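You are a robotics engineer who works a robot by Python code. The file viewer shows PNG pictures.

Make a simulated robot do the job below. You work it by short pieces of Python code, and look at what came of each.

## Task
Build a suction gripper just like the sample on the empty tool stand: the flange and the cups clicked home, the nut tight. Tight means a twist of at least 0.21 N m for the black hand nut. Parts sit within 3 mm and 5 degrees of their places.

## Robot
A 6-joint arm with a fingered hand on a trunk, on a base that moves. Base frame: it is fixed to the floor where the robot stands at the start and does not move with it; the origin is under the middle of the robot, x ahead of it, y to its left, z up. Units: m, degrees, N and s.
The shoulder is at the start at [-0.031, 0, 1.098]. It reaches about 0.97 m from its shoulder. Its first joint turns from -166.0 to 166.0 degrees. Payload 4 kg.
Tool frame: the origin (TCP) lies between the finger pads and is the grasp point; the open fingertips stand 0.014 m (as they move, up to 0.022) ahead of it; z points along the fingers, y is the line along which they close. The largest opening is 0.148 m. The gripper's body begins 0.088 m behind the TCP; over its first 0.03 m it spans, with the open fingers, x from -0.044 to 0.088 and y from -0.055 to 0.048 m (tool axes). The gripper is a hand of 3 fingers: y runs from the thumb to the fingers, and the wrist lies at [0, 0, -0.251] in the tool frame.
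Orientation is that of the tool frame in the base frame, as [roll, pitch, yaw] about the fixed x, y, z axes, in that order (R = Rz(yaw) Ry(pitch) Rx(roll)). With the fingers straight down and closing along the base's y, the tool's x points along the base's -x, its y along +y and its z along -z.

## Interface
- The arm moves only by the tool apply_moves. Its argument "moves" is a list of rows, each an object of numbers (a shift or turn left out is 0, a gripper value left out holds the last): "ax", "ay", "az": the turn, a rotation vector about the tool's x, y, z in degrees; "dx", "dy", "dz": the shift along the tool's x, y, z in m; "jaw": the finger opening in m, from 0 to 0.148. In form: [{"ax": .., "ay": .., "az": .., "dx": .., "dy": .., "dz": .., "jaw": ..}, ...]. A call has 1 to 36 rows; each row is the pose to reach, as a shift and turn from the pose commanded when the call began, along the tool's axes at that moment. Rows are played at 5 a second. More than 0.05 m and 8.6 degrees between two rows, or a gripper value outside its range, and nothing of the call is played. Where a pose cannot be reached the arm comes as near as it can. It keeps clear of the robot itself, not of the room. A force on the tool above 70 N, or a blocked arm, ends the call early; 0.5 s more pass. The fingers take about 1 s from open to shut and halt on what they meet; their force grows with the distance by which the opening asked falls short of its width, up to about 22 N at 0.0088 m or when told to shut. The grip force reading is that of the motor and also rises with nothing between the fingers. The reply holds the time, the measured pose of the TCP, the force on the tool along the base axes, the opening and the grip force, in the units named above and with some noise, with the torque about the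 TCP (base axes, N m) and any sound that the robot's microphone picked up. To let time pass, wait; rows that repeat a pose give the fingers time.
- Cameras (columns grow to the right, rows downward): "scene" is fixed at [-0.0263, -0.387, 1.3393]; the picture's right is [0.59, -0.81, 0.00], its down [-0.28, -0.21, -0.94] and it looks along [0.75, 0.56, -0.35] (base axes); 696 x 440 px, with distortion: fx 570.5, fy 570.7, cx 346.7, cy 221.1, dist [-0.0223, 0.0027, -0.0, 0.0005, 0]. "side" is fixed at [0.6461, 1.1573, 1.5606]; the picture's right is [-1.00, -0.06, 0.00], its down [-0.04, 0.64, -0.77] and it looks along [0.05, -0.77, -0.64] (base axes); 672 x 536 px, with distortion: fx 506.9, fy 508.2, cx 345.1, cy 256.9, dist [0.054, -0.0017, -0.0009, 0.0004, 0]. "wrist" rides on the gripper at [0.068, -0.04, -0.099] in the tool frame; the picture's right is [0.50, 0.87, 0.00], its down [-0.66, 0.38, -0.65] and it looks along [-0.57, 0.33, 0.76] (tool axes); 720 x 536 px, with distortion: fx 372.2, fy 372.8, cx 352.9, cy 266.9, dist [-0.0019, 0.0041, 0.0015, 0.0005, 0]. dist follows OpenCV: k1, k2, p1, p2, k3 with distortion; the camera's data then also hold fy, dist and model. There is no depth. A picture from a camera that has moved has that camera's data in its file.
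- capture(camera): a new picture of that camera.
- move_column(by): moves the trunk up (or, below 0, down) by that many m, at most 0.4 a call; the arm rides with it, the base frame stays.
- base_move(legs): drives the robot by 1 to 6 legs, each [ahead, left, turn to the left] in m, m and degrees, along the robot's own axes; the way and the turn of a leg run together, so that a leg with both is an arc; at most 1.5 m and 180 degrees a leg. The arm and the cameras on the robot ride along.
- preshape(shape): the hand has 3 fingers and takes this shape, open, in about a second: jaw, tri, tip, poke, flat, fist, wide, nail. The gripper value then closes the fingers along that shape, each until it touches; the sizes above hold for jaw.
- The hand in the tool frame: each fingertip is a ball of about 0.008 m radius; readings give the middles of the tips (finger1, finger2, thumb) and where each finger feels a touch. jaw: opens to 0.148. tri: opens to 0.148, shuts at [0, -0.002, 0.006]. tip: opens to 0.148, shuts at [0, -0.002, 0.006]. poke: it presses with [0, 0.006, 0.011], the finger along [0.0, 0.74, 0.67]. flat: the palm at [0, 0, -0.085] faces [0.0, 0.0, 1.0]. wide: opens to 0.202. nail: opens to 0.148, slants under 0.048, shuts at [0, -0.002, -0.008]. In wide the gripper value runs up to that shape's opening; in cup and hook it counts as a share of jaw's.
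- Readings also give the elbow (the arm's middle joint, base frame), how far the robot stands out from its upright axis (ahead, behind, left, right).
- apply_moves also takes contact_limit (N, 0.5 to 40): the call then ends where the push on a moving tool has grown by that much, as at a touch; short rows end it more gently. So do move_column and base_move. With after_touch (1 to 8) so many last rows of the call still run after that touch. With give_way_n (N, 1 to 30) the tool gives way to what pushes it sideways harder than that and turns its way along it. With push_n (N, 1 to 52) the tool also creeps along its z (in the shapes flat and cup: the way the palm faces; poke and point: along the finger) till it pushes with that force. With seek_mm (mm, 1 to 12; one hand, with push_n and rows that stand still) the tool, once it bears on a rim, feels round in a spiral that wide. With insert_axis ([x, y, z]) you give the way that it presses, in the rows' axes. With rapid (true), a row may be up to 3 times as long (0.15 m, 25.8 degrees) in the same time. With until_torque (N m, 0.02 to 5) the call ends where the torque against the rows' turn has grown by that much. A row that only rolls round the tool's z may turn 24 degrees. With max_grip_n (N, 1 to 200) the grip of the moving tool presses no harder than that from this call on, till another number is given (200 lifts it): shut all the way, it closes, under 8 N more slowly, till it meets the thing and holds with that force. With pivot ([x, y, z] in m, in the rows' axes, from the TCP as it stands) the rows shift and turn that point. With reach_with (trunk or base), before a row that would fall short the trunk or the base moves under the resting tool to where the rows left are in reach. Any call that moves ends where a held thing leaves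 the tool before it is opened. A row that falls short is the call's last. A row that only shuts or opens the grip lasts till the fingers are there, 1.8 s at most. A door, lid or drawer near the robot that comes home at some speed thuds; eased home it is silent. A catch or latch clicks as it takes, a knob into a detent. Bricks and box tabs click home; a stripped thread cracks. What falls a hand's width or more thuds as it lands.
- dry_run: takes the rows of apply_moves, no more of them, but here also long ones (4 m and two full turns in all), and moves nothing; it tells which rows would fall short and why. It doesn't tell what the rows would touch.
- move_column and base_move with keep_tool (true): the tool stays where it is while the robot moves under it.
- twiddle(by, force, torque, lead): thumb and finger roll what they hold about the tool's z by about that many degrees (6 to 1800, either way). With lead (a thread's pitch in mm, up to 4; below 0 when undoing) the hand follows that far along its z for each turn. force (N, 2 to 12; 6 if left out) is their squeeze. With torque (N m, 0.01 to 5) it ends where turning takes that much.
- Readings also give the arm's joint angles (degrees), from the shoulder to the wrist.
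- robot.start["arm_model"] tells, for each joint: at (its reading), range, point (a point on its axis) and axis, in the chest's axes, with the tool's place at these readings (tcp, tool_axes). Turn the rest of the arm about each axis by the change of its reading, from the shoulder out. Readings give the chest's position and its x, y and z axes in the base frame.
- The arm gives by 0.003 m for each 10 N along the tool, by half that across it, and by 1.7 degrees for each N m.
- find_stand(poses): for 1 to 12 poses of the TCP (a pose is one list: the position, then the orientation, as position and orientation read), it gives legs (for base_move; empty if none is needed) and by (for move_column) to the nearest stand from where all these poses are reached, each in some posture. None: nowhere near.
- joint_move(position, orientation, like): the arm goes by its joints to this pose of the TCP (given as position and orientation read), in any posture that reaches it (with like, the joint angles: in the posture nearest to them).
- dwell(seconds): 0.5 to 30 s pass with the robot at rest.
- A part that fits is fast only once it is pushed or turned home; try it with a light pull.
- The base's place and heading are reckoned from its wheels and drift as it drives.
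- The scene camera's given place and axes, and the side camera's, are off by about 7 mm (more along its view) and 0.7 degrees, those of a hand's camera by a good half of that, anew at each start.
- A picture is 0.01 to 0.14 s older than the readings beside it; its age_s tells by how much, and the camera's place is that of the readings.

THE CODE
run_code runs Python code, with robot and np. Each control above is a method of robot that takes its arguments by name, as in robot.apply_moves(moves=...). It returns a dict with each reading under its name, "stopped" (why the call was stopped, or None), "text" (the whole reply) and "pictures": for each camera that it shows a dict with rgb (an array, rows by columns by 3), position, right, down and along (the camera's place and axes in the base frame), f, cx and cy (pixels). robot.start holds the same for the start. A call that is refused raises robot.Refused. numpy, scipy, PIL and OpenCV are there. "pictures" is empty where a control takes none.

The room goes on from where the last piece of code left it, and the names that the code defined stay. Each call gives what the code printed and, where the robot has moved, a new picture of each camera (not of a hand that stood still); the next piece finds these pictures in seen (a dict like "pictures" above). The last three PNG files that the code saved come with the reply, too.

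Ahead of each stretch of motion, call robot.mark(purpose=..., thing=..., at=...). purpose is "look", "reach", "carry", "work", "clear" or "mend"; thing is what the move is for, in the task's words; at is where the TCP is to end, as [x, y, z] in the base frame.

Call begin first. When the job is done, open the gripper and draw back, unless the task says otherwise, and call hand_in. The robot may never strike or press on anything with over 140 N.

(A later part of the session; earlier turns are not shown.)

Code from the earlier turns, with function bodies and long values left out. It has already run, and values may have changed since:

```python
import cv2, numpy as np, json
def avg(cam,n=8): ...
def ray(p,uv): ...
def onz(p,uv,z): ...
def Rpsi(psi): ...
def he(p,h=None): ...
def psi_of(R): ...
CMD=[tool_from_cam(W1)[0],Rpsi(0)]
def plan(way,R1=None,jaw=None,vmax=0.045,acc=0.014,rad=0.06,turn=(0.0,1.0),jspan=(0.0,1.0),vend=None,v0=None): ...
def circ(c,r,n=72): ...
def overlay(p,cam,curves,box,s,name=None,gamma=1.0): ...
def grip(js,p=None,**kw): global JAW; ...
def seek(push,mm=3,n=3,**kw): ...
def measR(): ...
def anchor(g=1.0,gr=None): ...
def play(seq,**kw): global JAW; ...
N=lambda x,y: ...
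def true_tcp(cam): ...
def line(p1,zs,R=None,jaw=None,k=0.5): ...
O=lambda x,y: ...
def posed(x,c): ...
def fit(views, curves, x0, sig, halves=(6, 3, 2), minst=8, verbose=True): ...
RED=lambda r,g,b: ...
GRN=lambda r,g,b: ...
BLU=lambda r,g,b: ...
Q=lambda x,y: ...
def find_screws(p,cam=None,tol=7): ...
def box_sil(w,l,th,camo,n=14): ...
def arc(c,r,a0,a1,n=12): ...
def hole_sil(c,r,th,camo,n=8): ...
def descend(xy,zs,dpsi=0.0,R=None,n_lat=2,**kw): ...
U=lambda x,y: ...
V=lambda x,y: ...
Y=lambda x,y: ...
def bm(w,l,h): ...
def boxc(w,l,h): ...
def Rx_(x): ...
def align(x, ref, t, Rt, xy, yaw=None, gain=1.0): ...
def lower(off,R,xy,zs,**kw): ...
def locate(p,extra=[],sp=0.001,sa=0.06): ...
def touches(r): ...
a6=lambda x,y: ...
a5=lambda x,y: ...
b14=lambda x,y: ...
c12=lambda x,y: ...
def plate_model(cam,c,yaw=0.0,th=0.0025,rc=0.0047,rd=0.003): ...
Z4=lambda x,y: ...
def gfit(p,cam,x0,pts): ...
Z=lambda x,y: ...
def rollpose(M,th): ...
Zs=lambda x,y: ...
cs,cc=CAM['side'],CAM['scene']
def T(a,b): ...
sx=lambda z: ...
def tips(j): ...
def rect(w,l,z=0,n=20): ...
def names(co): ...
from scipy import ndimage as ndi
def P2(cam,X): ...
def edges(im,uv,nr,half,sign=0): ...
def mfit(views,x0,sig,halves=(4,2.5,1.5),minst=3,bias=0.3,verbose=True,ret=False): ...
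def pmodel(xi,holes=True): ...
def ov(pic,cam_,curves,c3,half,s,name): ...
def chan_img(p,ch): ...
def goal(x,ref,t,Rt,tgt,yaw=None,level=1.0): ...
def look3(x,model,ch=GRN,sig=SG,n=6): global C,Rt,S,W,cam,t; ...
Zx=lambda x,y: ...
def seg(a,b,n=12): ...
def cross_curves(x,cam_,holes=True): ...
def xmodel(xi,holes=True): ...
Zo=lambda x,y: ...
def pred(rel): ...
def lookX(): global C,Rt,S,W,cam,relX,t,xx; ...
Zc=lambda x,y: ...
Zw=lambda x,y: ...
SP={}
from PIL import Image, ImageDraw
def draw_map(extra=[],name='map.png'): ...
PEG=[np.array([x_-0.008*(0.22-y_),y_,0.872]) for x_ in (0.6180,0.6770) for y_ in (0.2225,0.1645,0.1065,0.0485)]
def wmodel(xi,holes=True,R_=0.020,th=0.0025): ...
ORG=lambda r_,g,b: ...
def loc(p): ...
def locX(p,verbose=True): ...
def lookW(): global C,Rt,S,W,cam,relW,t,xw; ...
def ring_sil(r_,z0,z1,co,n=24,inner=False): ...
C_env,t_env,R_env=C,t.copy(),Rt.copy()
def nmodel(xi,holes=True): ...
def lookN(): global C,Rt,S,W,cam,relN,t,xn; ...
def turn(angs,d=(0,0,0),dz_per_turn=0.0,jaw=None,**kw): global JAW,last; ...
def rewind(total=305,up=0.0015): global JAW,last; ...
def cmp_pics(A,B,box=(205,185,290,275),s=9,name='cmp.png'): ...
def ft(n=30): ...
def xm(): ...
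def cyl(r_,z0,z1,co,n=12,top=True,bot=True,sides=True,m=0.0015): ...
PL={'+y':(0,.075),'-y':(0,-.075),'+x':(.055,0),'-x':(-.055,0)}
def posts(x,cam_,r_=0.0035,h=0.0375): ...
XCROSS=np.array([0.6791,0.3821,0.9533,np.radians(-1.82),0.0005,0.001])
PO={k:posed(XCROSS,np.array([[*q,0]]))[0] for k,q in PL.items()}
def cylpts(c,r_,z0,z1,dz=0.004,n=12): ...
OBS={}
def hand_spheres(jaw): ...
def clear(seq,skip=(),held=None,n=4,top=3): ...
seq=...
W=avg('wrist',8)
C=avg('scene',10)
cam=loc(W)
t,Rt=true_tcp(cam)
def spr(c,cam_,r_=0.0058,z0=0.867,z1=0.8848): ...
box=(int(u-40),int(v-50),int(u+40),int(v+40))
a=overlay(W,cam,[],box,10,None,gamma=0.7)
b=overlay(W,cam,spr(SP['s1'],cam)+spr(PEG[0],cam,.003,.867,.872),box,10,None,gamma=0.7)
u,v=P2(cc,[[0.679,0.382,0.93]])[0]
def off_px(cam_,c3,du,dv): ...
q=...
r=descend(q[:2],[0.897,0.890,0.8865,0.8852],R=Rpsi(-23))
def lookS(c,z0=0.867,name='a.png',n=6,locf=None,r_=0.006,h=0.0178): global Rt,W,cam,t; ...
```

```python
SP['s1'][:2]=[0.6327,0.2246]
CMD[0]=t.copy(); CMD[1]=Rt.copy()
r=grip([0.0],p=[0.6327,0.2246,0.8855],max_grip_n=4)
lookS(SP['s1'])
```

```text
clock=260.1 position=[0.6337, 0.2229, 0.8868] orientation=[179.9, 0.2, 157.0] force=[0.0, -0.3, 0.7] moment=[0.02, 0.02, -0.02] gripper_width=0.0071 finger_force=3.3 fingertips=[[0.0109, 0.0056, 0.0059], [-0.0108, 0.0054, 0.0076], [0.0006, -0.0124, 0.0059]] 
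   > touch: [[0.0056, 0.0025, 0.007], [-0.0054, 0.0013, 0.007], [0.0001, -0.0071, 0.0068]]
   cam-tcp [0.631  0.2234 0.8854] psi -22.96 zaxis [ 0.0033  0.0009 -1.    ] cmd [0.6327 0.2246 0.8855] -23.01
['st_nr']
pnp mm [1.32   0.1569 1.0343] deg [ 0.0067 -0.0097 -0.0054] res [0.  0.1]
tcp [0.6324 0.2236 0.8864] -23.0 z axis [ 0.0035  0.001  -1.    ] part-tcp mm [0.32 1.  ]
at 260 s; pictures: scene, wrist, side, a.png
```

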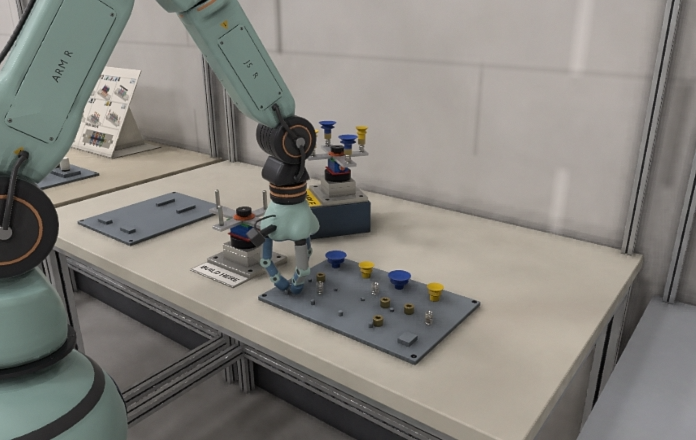

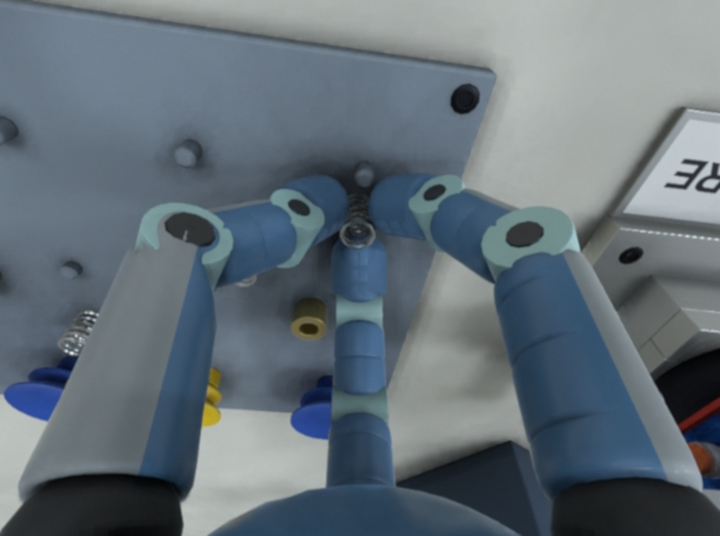

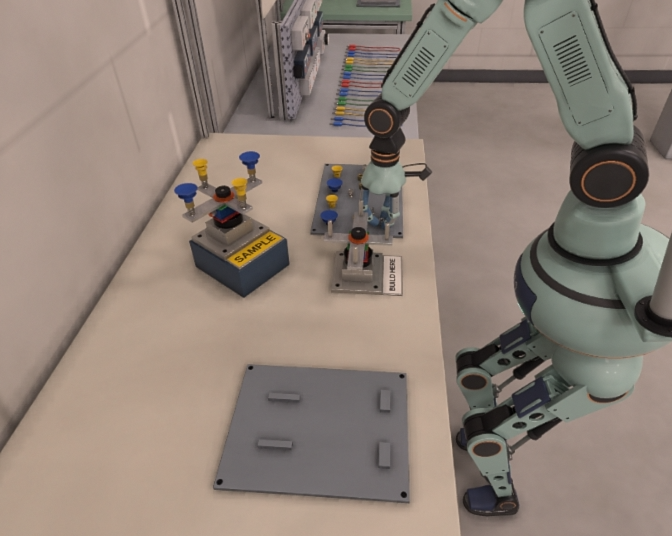

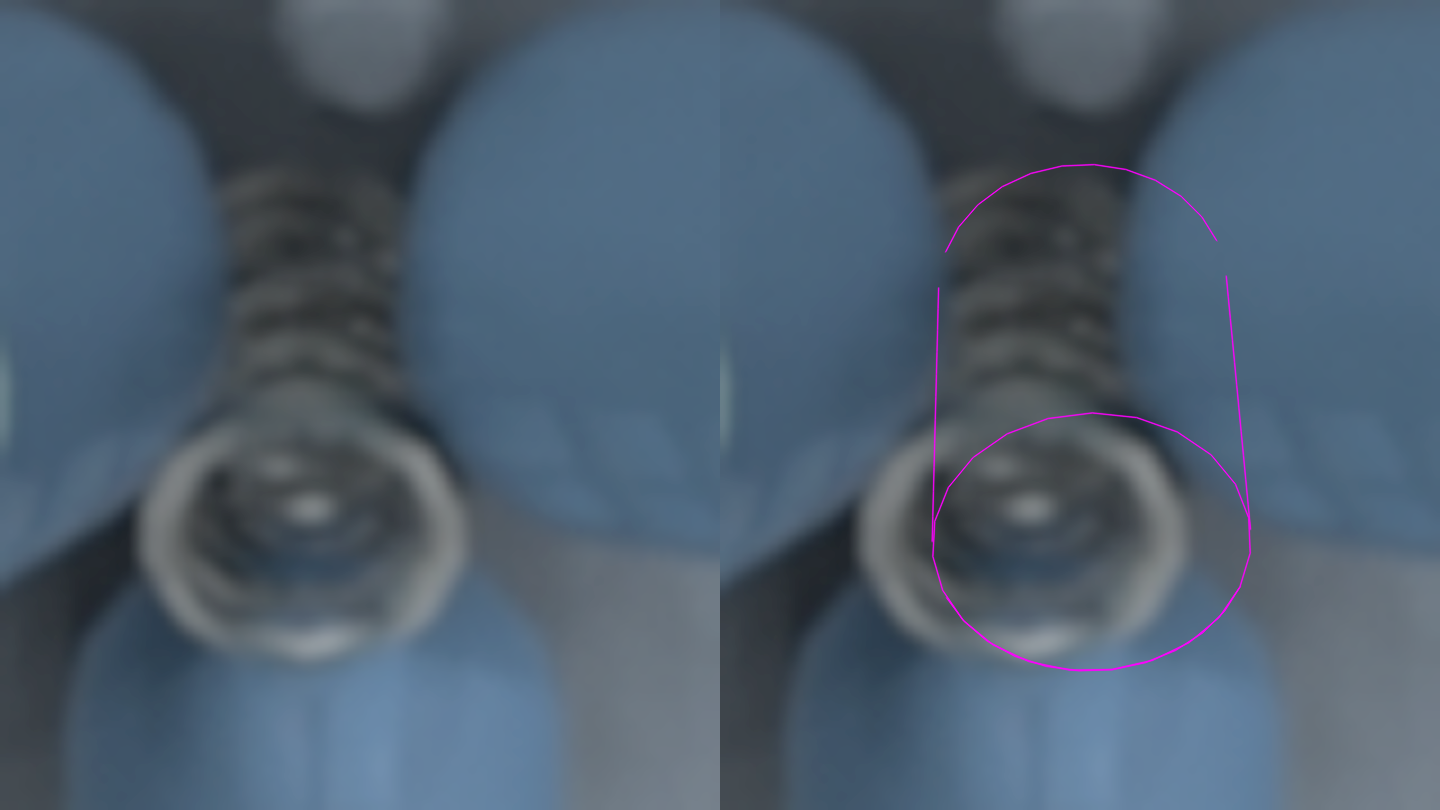

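```python
CMD[0]=t.copy(); CMD[1]=Rt.copy()
del OBS['s1']
tg=np.r_[PO['+y'][:2],1.019]
seq=plan([[*t[:2],1.035],[*tg[:2],1.04],tg],Rpsi(10),None,rad=0.07,turn=(0.15,0.85))
clear(seq,held=(0.006,0.0195),top=4)
for p,R,j in seq: print(p.round(3),round(psi_of(R)))
robot.mark(purpose='carry',thing='spring',at=[*tg[:2],0.974])
r=play(seq)
W=avg('wrist',6); C=avg('scene',12); S=avg('side',12)
```

```text
gaps [('pegs', np.float64(5.5), 0), ('post+y', np.float64(6.2), 10), ('s2', np.float64(23.9), 0), ('b1', np.float64(26.0), 0)] rows 11
[0.632 0.224 0.898] -23
[0.632 0.224 0.922] -23
[0.632 0.224 0.961] -22
[0.634 0.232 1.005] -17
[0.641 0.265 1.032] -10
[0.65  0.308 1.037] -3
[0.659 0.352 1.038] 4
[0.669 0.396 1.039] 9
[0.677 0.433 1.037] 10
[0.681 0.456 1.03 ] 10
[0.681 0.457 1.019] 10
clock=262.7 position=[0.6818, 0.4576, 1.0194] orientation=[179.8, -0.1, -170.0] force=[0.0, -0.1, -0.4] moment=[-0.01, 0.02, 0.0] gripper_width=0.0084 finger_force=3.4 fingertips=[[0.0103, 0.0056, 0.006], [-0.0099, 0.0055, 0.0055], [0.0006, -0.0124, 0.0059]] 
   > touch: [[0.0058, 0.0018, 0.0061], [-0.0062, 0.0021, 0.0053], [-0.0001, -0.0075, 0.0058]]
   cam-tcp [0.6818 0.4582 1.0183] psi 9.89 zaxis [-0.0024  0.0027 -1.    ] cmd [0.6815 0.4571 1.019 ] 10.0
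at 263 s; pictures: scene, wrist, side
```

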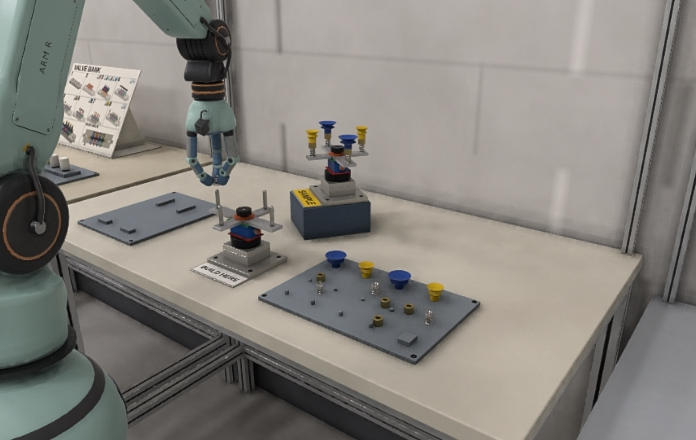

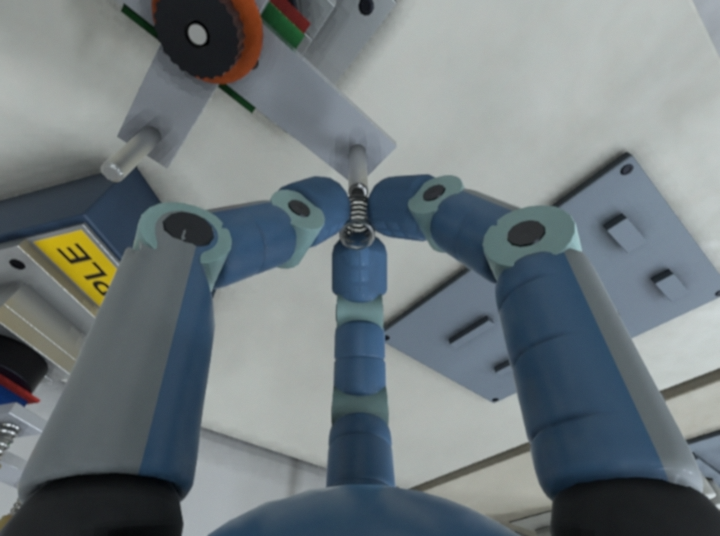

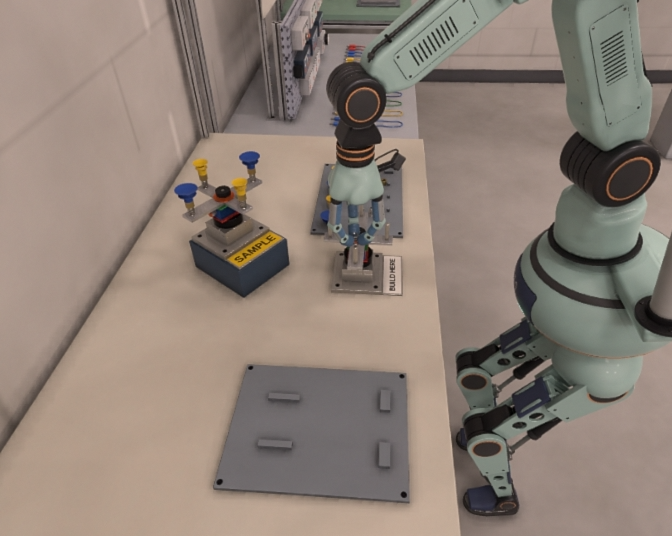

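```python
def handmask(grow=5,extra=0):
    m=np.zeros((536,720),np.uint8)
    poly=np.array([(0,536),(10,490),(120,245),(133,205),(175,197),(225,205),(268,190),(285,172),(325,170),(345,180),(372,180),(395,168),(460,168),(480,195),(540,200),(580,212),(590,250),(700,490),(720,536),(560,536),(545,480),(495,290),(430,245),(392,240),(392,480),(500,520),(500,536),(210,536),(325,480),(328,245),(290,270),(222,290),(190,490),(190,536)])
    cv2.fillPoly(m,[poly.astype(np.int32)],1)
    return cv2.dilate(m,np.ones((2*grow+1,2*grow+1),np.uint8))>0
HM=handmask()
ON={k:[] for k in PL}   # what sits on each post
def xpmodel(cam_,mask=None,rp=0.0037):
    """cross edges and bare posts in the cross frame, only the visible samples"""
    mask=HM if mask is None else mask
    cv_=cross_curves(XCROSS,cam_,False); co=Rx_(XCROSS).T@(np.array(cam_['position'])-XCROSS[:3])
    occ=mask.copy().astype(np.uint8)
    def fill(pts):
        w=posed(XCROSS,pts)
        if ((w-cam_['position'])@cam_['along']).min()<0.02: return
        cv2.fillConvexPoly(occ,cv2.convexHull(np.round(np.clip(P2(cam_,w),-3000,3000)).astype(np.int32)),1)
    fill(cylpts([0,0],.0215,0,.003,n=24)); fill(cylpts([0,0],.0155,0,.017,n=24))
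    occ0=occ.copy()
    for k,q in PL.items():
        fill(cylpts(q,.0055 if not ON[k] else .0095,0,.039))
        if 'cup' in ON[k]: fill(cylpts(q,.0215 if 'y' in k else .0155,.042,.057,n=24))
    pc=[]
    for k,q in PL.items():
        b=np.array([*q,0.])
        if not ON[k]: pc+=[c+b for c in cyl(rp,0,.034,co-b,n=10,top=False,m=0.003)]
    out=[]
    for curves,oc in((cv_,occ),(pc,occ0)):
        for c in curves:
            w=posed(XCROSS,c); uv=np.round(P2(cam_,w)).astype(int)
            ok=(uv[:,0]>6)&(uv[:,0]<713)&(uv[:,1]>6)&(uv[:,1]<529)&((w-cam_['position'])@cam_['along']>0.03)
            ok[ok]=oc[uv[ok,1],uv[ok,0]]==0
            lab,n=ndi.label(ok)
            for i in range(1,n+1):
                if (lab==i).sum()>=3: out.append(c[lab==i])
    return out
def locP(p,verbose=True,mask=None,use_screws=True):
    c=loc(p) if use_screws else he(p); cur=xpmodel(c,mask); mod=lambda x,cam_:[posed(x,q) for q in cur]
    x=mfit([(p,c,None,mod)],XCROSS,[.0015,.0015,.001,.002,.002,.002],halves=(5,2.5,1.5),verbose=verbose,minst=2)
    dR=Rx_(XCROSS)@Rx_(x).T
    c=dict(c); c['position']=XCROSS[:3]+dR@(np.array(c['position'])-x[:3])
    for k in ('right','down','along'): c[k]=dR@np.array(c[k])
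    if verbose: print('locP shift mm',((XCROSS[:3]-x[:3])*1000).round(2))
    c['cur']=[posed(XCROSS,q) for q in cur]
    return c
cam=locP(W); t,Rt=true_tcp(cam); print(t,psi_of(Rt),Rt[:,2])
overlay(W,cam,cam['cur'],(80,0,480,280),3.5,'o.png')
# spring in the hand
def tpt(cam_,t,Rt,uv,zt):
    """tool-frame point at tool z = zt seen at pixel uv"""
    d=Rt.T@ray(cam_,uv); o=Rt.T@(cam_['position']-t); return o+d*(zt-o[2])/d[2]
def axis_curves(top,bot,r_,cam_,**k):
    z=(top-bot); h=np.linalg.norm(z); z/=h; xx=np.cross([0,1,0],z); xx/=np.linalg.norm(xx); R=np.c_[xx,np.cross(z,xx),z]
    co=R.T@(np.array(cam_['position'])-bot)
    return [(R@c.T).T+bot for c in cyl(r_,0,h,co,m=0,**k)+[circ([0,0,h],r_,24)]]
def showheld(relT,relB,r_,post,gamma=0.7):
    top=t+Rt@relT; bot=t+Rt@relB; b=PO[post]
    print('bottom',bot.round(4),'off post mm',((bot-b)[:2]*1000).round(2),'top off',((top-b)[:2]*1000).round(2))
    pcs=lambda c_:[q+b for q in cyl(.0037,0,.0368,np.array(c_['position'])-b,m=0)]
    box=(320,135,400,265)
    Image.fromarray(np.hstack([overlay(W,cam,[],box,8,None,gamma),overlay(W,cam,axis_curves(top,bot,r_,cam)+pcs(cam),box,8,None,gamma)])).save('a.png')
    ims=[]
    for P_,c_ in((C,cc),(S,cs)):
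        u,v=P2(c_,[bot])[0]; box=(int(u-14),int(v-18),int(u+14),int(v+16))
        ims+=[np.hstack([overlay(P_,c_,[],box,20,None,0.8),overlay(P_,c_,axis_curves(top,bot,r_,c_)+pcs(c_),box,20,None,0.8)])]
    Image.fromarray(np.vstack(ims)).save('b.png')
u,v=P2(cam,[t+Rt@np.array([0,0,0.0016])])[0]; print(u,v)
relT=np.array([0,-0.0012,0.0016]); relB=relT+[0,0,0.0178]
showheld(relT,relB,0.0061,'+y')
```

```text
['tL_nr', 'sa_nr']
pnp mm [-0.8519  0.3006  0.63  ] deg [0.0138 0.0114 0.0039] res [ 0.1  0.  -0.  -0. ]
mfit [0.6788 0.382  0.953 ] [-1.71 -0.    0.05] [] n [82] bias [0.02] med 0.19
locP shift mm [0.32 0.05 0.33]
[0.6814 0.4585 1.0193] 9.786274844254793 [-0.0028  0.0035 -1.    ]
361.97147102832656 234.15987378875067
bottom [0.6815 0.4574 0.9999] off post mm [0.04 0.33] top off [0.09 0.26]
at 263 s; pictures: o.png, a.png, b.png
```

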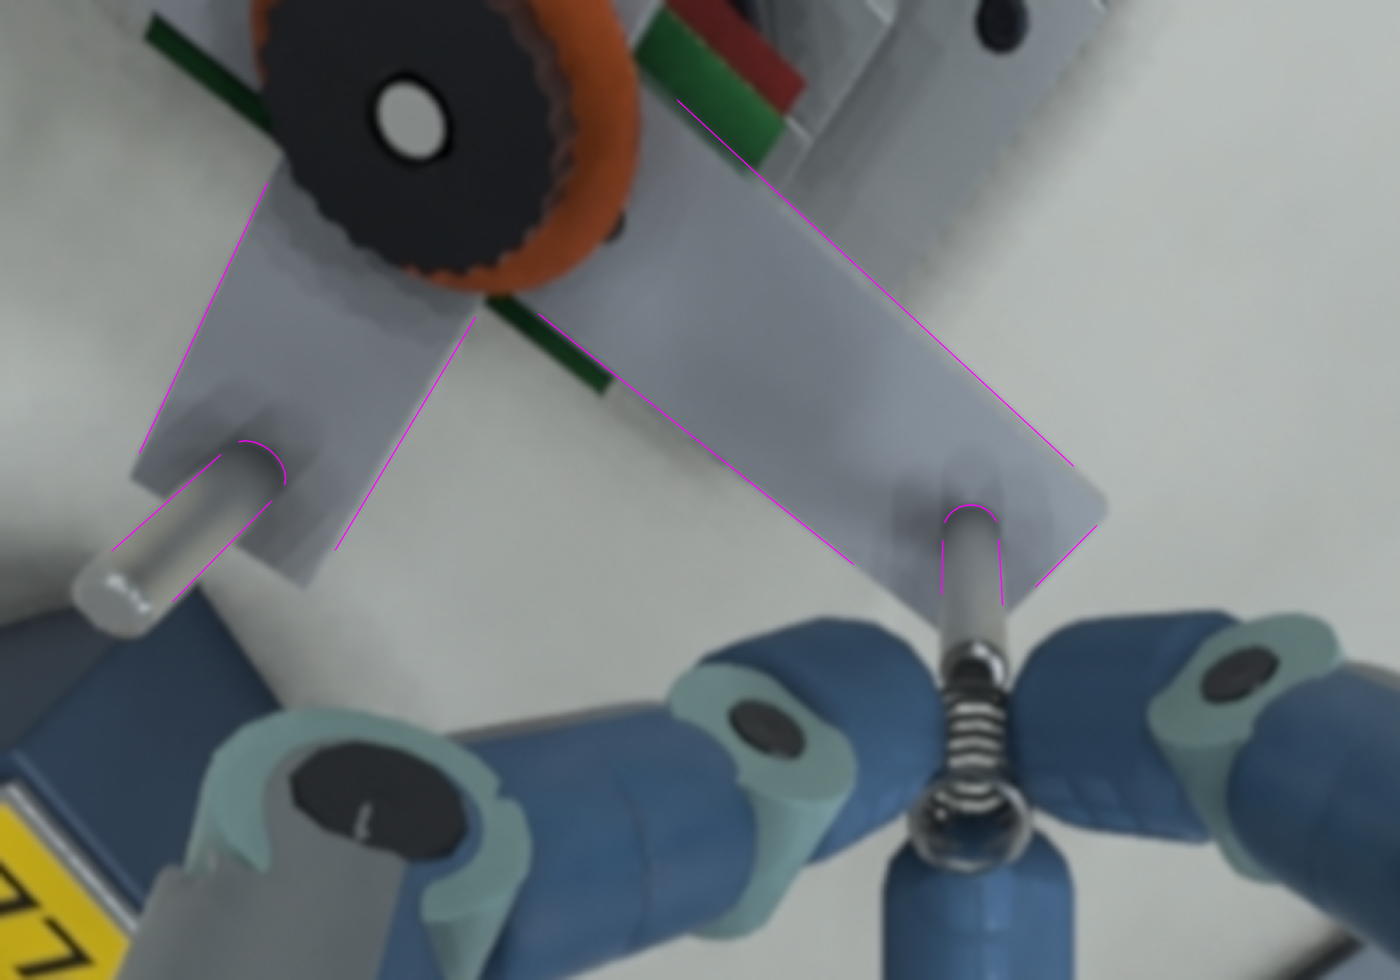

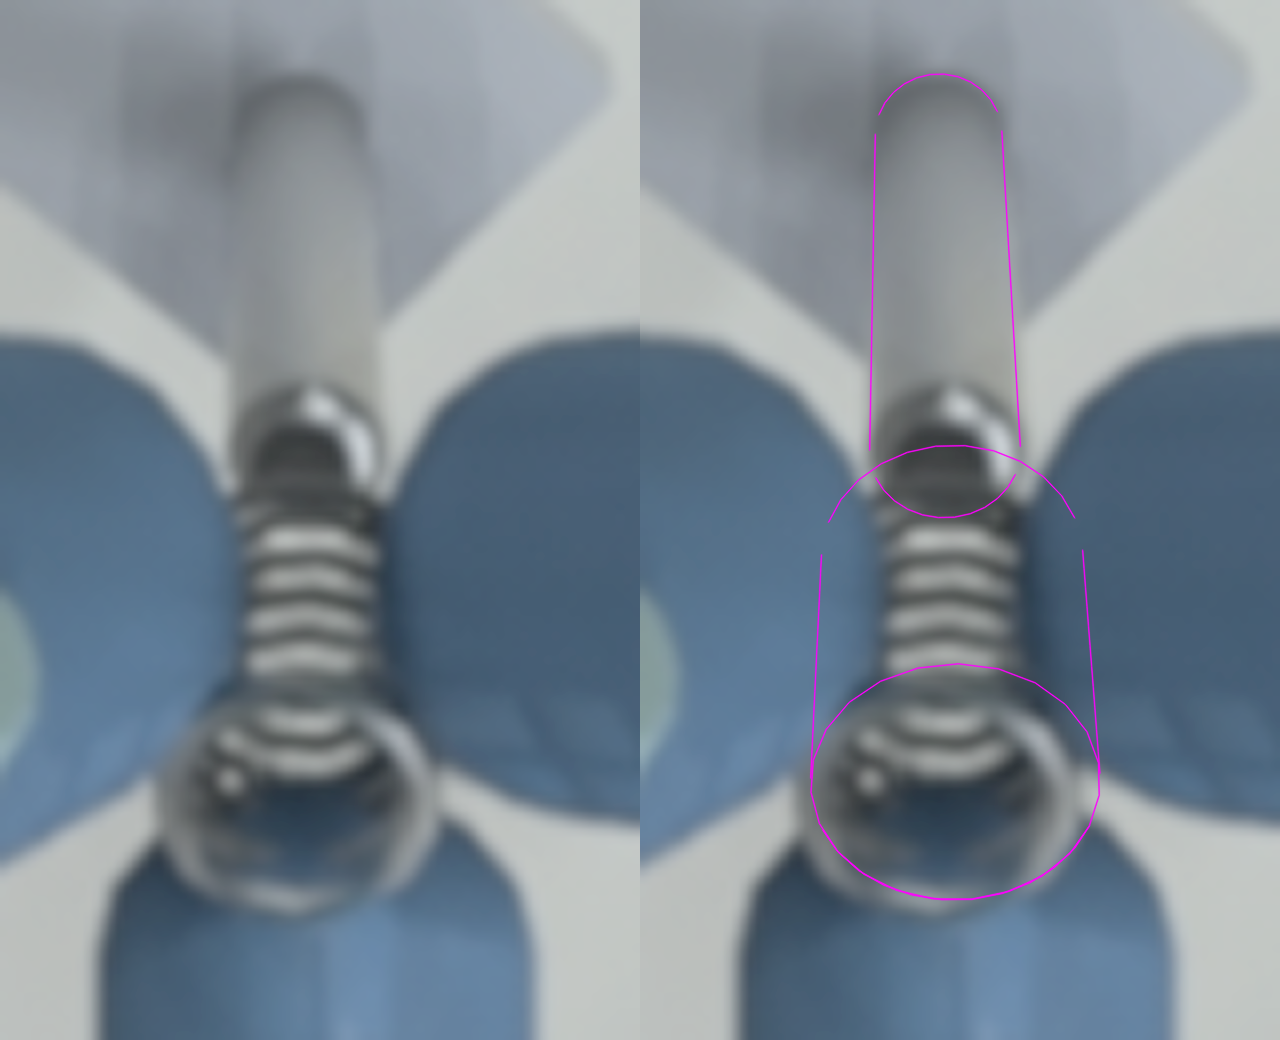

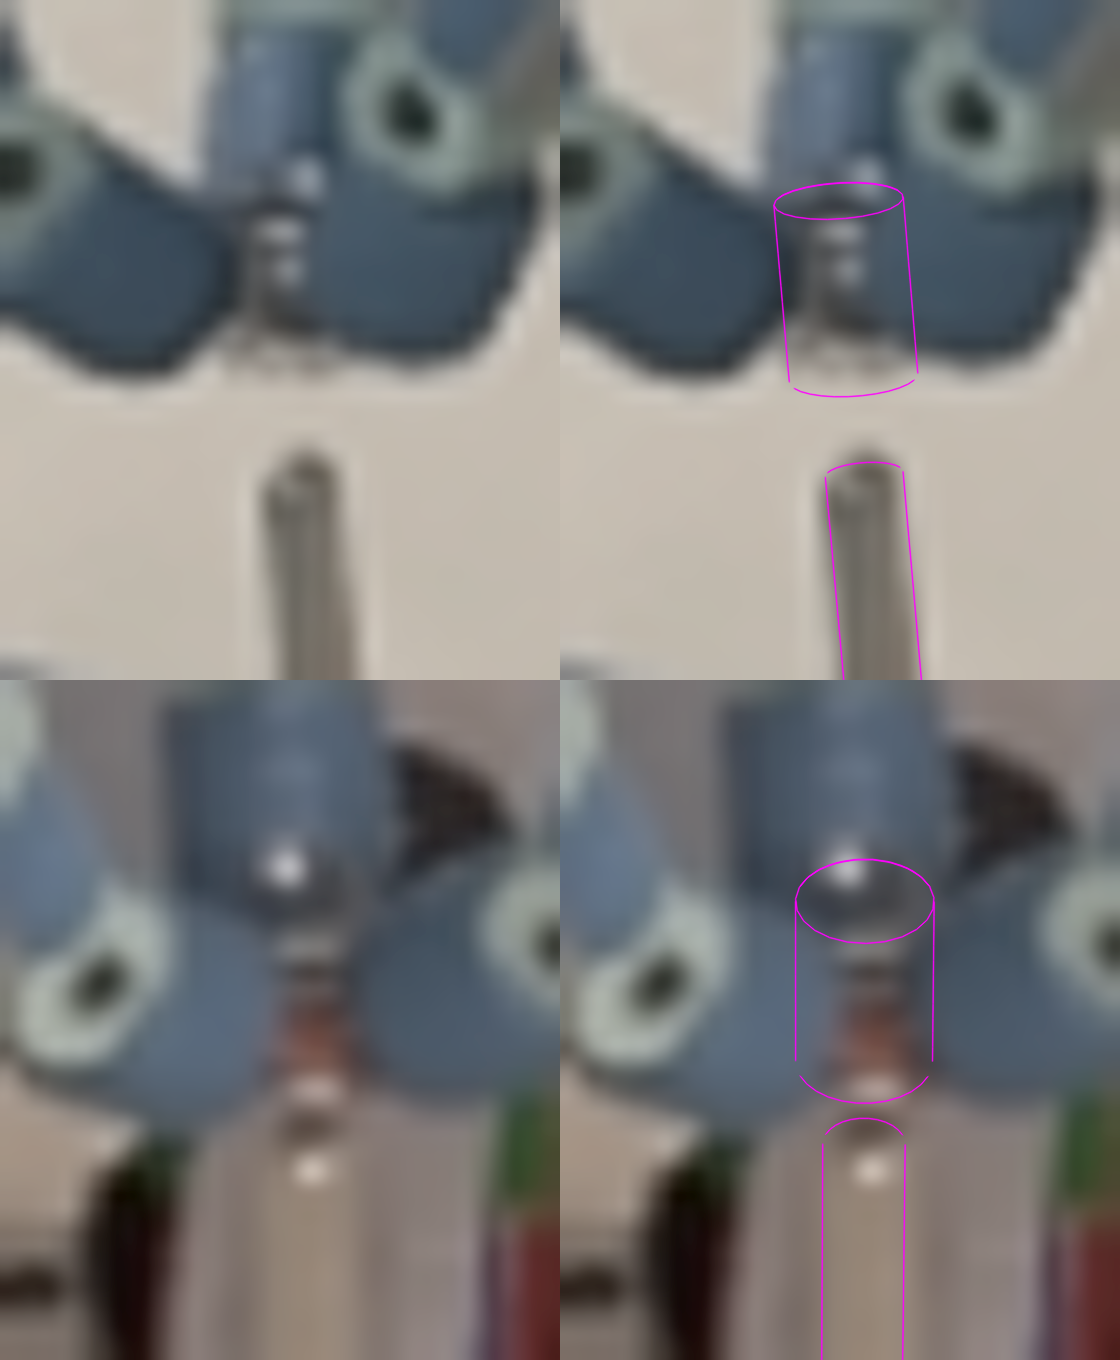

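```python
relT=tpt(cam,t,Rt,(320+297/8,135+793/8),0.0008); relB=relT+[0,0,0.017]; print(relT)
bot=t+Rt@relB; print((bot-PO['+y'])*1000)
CMD[0]=t.copy(); CMD[1]=Rt.copy()
Rg=Rpsi(psi_of(Rt)); xy=PO['+y'][:2]-(Rg@relB)[:2]; print(xy)
r=descend(xy,[1.015,1.012,1.010,1.0085,1.007,1.0055,1.003,0.998,0.993,0.988,0.983,0.978,0.9745,0.9725],R=Rg,contact_limit=2.5)
W=avg('wrist',4); C=avg('scene',8); S=avg('side',8); cam=locP(W); t,Rt=true_tcp(cam); print(t); showheld(relT,relB,0.0061,'+y')
```

```text
[-0.0003 -0.0017  0.0008]
[ 0.4328 -0.1418 48.1576]
[0.6809 0.4587]
clock=265.1 position=[0.6813, 0.457, 1.0034] orientation=[-179.8, 0.1, -170.0] force=[0.7, 1.1, 4.3] moment=[0.03, -0.03, -0.03] gripper_width=0.0077 finger_force=4.0 fingertips=[[0.0058, 0.0026, 0.0034], [-0.0073, 0.0032, 0.0039], [-0.0002, -0.0088, 0.0034]] 
   > stopped in row 9: the force on the tool changed by as much as was asked; the commanded pose now lies on the row's line, as far along as the tool got
   STOPPED stopped in row 9: the force on the tool changed by as much as was asked; the commanded pose now lies on the row's line, as far along as the tool got
   cam-tcp [0.6818 0.4563 1.0015] psi 9.85 zaxis [ 0.0039 -0.0051 -1.    ] cmd [0.6809 0.4587 1.0024] 9.79
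['tL_nr', 'tL_fr']
pnp mm [-1.061   2.0831  0.7647] deg [0.024  0.0263 0.0018] res [ 0.1  0.2 -0.  -0.2]
mfit [0.679  0.3821 0.9526] [-1.7   0.    0.08] [] n [66] bias [0.36] med 0.24
locP shift mm [ 0.13 -0.04  0.74]
[0.681  0.4584 1.003 ]
bottom [0.6816 0.4567 0.9852] off post mm [ 0.15 -0.37] top off [ 0.09 -0.3 ]
at 266 s; pictures: scene, wrist, side, a.png, b.png
```

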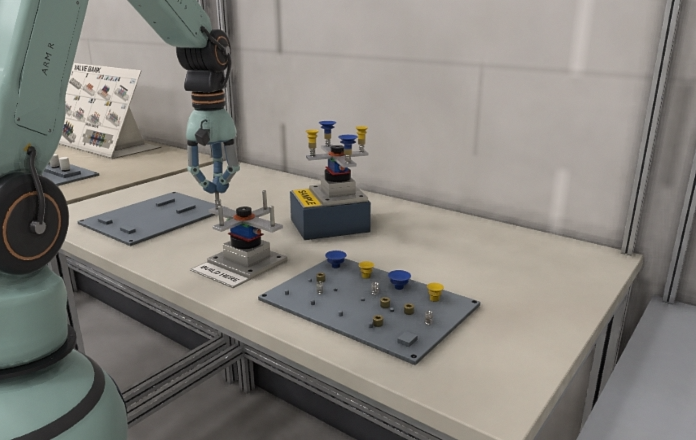

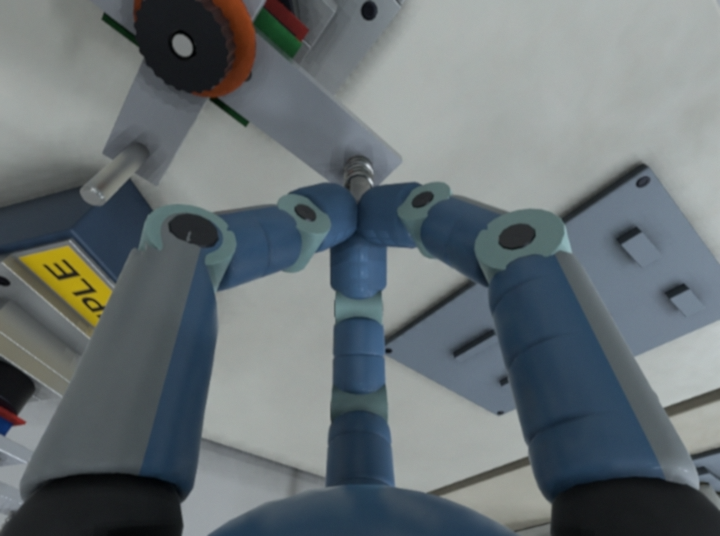

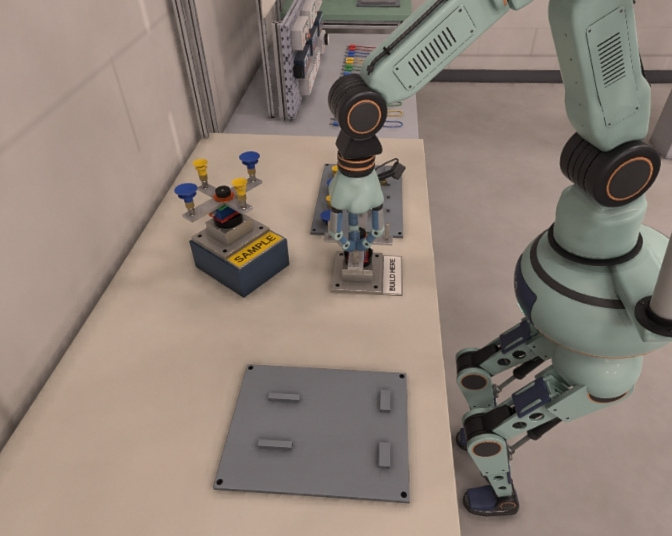

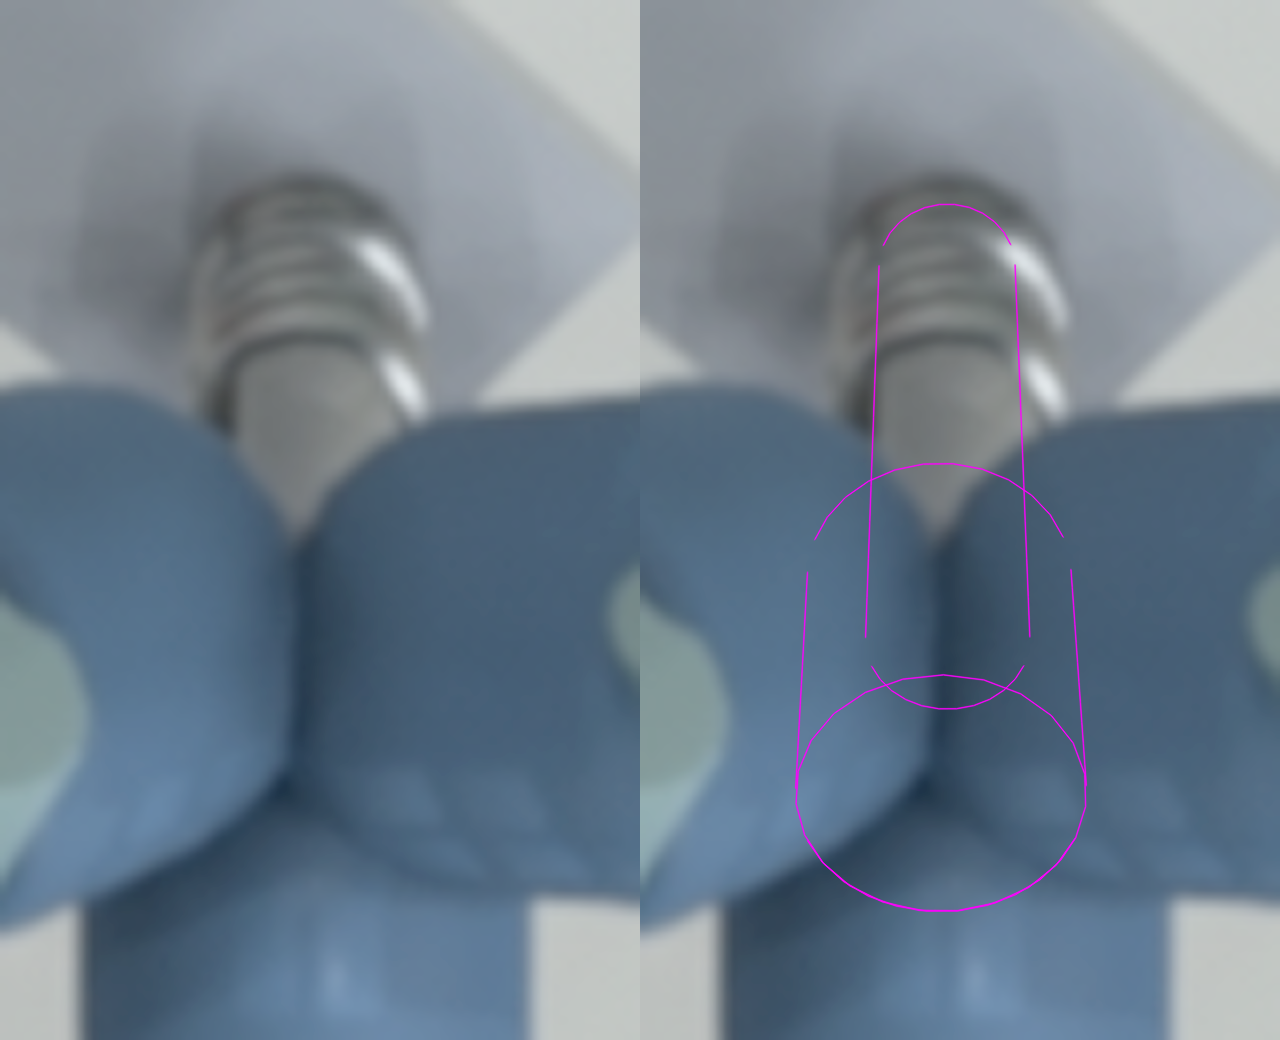

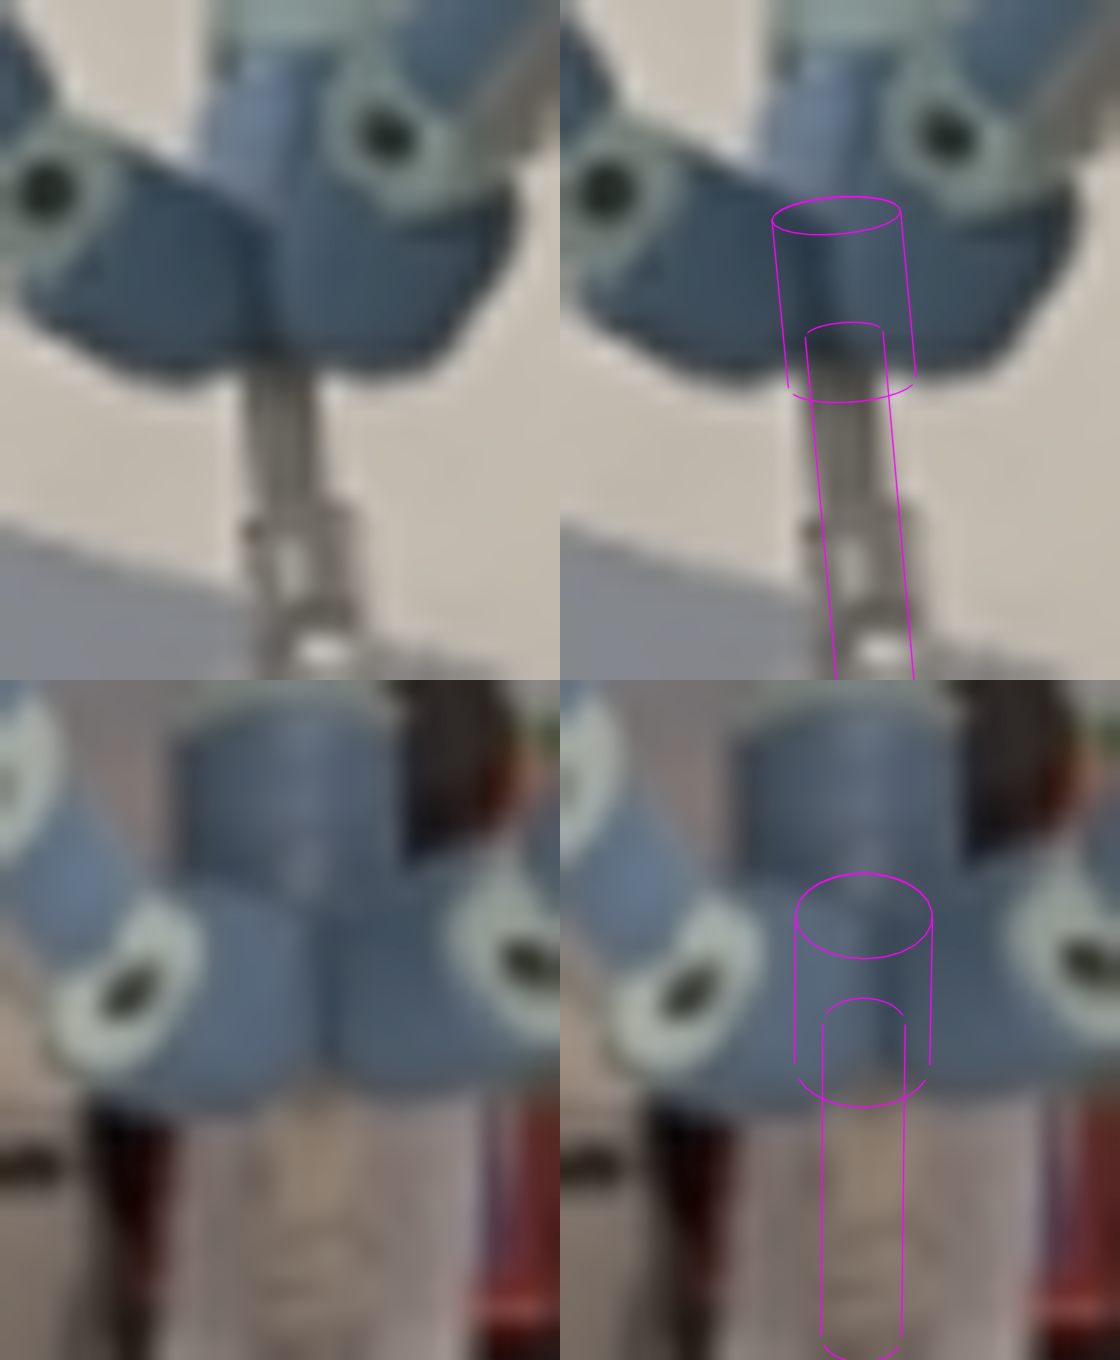

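```python
ON['+y']=['spring']
CMD[0]=t.copy(); CMD[1]=Rt.copy(); JAW=0.0
def bestpsi(c,z,jaw,cands,skip):
    sv=(CMD[0].copy(),CMD[1].copy())
    for ps in cands:
        CMD[0]=np.r_[c[:2],z+0.03]; CMD[1]=Rpsi(ps); print(ps,end=' '); clear([(np.r_[c[:2],z],Rpsi(ps),jaw)],skip=skip)
    CMD[0],CMD[1]=sv
bestpsi(SP['s2'],0.885,0.016,[-20,-10,0,10],('s2',))
tg=np.r_[SP['s2'][:2],0.905]
seq=plan([[*t[:2],1.04],[*tg[:2],1.03],tg],Rpsi(0),0.016,rad=0.07,turn=(0.15,0.85),jspan=(0.03,0.3))
clear(seq,top=4)
robot.mark(purpose='reach',thing='spring',at=[*tg[:2],0.885])
r=play(seq,max_grip_n=200)
lookS(SP['s2'])
C=avg('scene',12); S=avg('side',12)
def showpost(k,name='b.png',half=(16,24)):
    ims=[]
    for P_,c_ in((C,cc),(S,cs)):
        b=PO[k]; u,v=P2(c_,[b+[0,0,0.028]])[0]; box=(int(u-half[0]),int(v-half[1]),int(u+half[0]),int(v+half[1]))
        cur=spr(b,c_,0.006,b[2],b[2]+0.017)
        if 'bush' in ON[k]: cur+=spr(b,c_,0.008,b[2]+0.017,b[2]+0.029)
        ims+=[overlay(P_,c_,[],box,13,None,0.8),overlay(P_,c_,cur,box,13,None,0.8)]
    Image.fromarray(np.hstack(ims)).save(name)
showpost('+y')
```

```text
-20 gaps [('b1', np.float64(7.4), 0), ('pegs', np.float64(9.4), 0), ('cB1', np.float64(43.1), 0)] rows 1
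-10 gaps [('b1', np.float64(4.5), 0), ('pegs', np.float64(12.4), 0), ('cB1', np.float64(41.8), 0)] rows 1
0 gaps [('b1', np.float64(3.0), 0), ('pegs', np.float64(9.9), 0), ('cB1', np.float64(42.2), 0)] rows 1
10 gaps [('b1', np.float64(2.4), 0), ('pegs', np.float64(6.9), 0), ('cB1', np.float64(44.1), 0)] rows 1
gaps [('post+y', np.float64(2.8), 0), ('s2', np.float64(10.3), 11), ('b1', np.float64(16.8), 11), ('pegs', np.float64(23.3), 11)] rows 12
clock=268.5 position=[0.6586, 0.1783, 0.9017] orientation=[180.0, -0.2, -179.4] force=[0.5, 0.2, -0.2] moment=[0.01, 0.03, 0.04] gripper_width=0.0156 finger_force=0.0 fingertips=[[0.014, 0.008, 0.0065], [-0.0142, 0.0079, 0.006], [-0.0001, -0.0163, 0.0063]] 
   cam-tcp [0.6568 0.1788 0.9016] psi 0.36 zaxis [-0.0039  0.0027 -1.    ] cmd [0.6557 0.1814 0.905 ] -0.0
['st_nr', 'tR_nl']
pnp mm [ 0.5831  1.1183 -0.3788] deg [ 0.0026 -0.0042  0.02  ] res [ 0.2 -0.2 -0.1  0.2]
tcp [0.6573 0.1799 0.9013] 0.4 z axis [-0.0039  0.0028 -1.    ] part-tcp mm [-1.6   1.43]
at 269 s; pictures: scene, wrist, side, a.png, b.png
```

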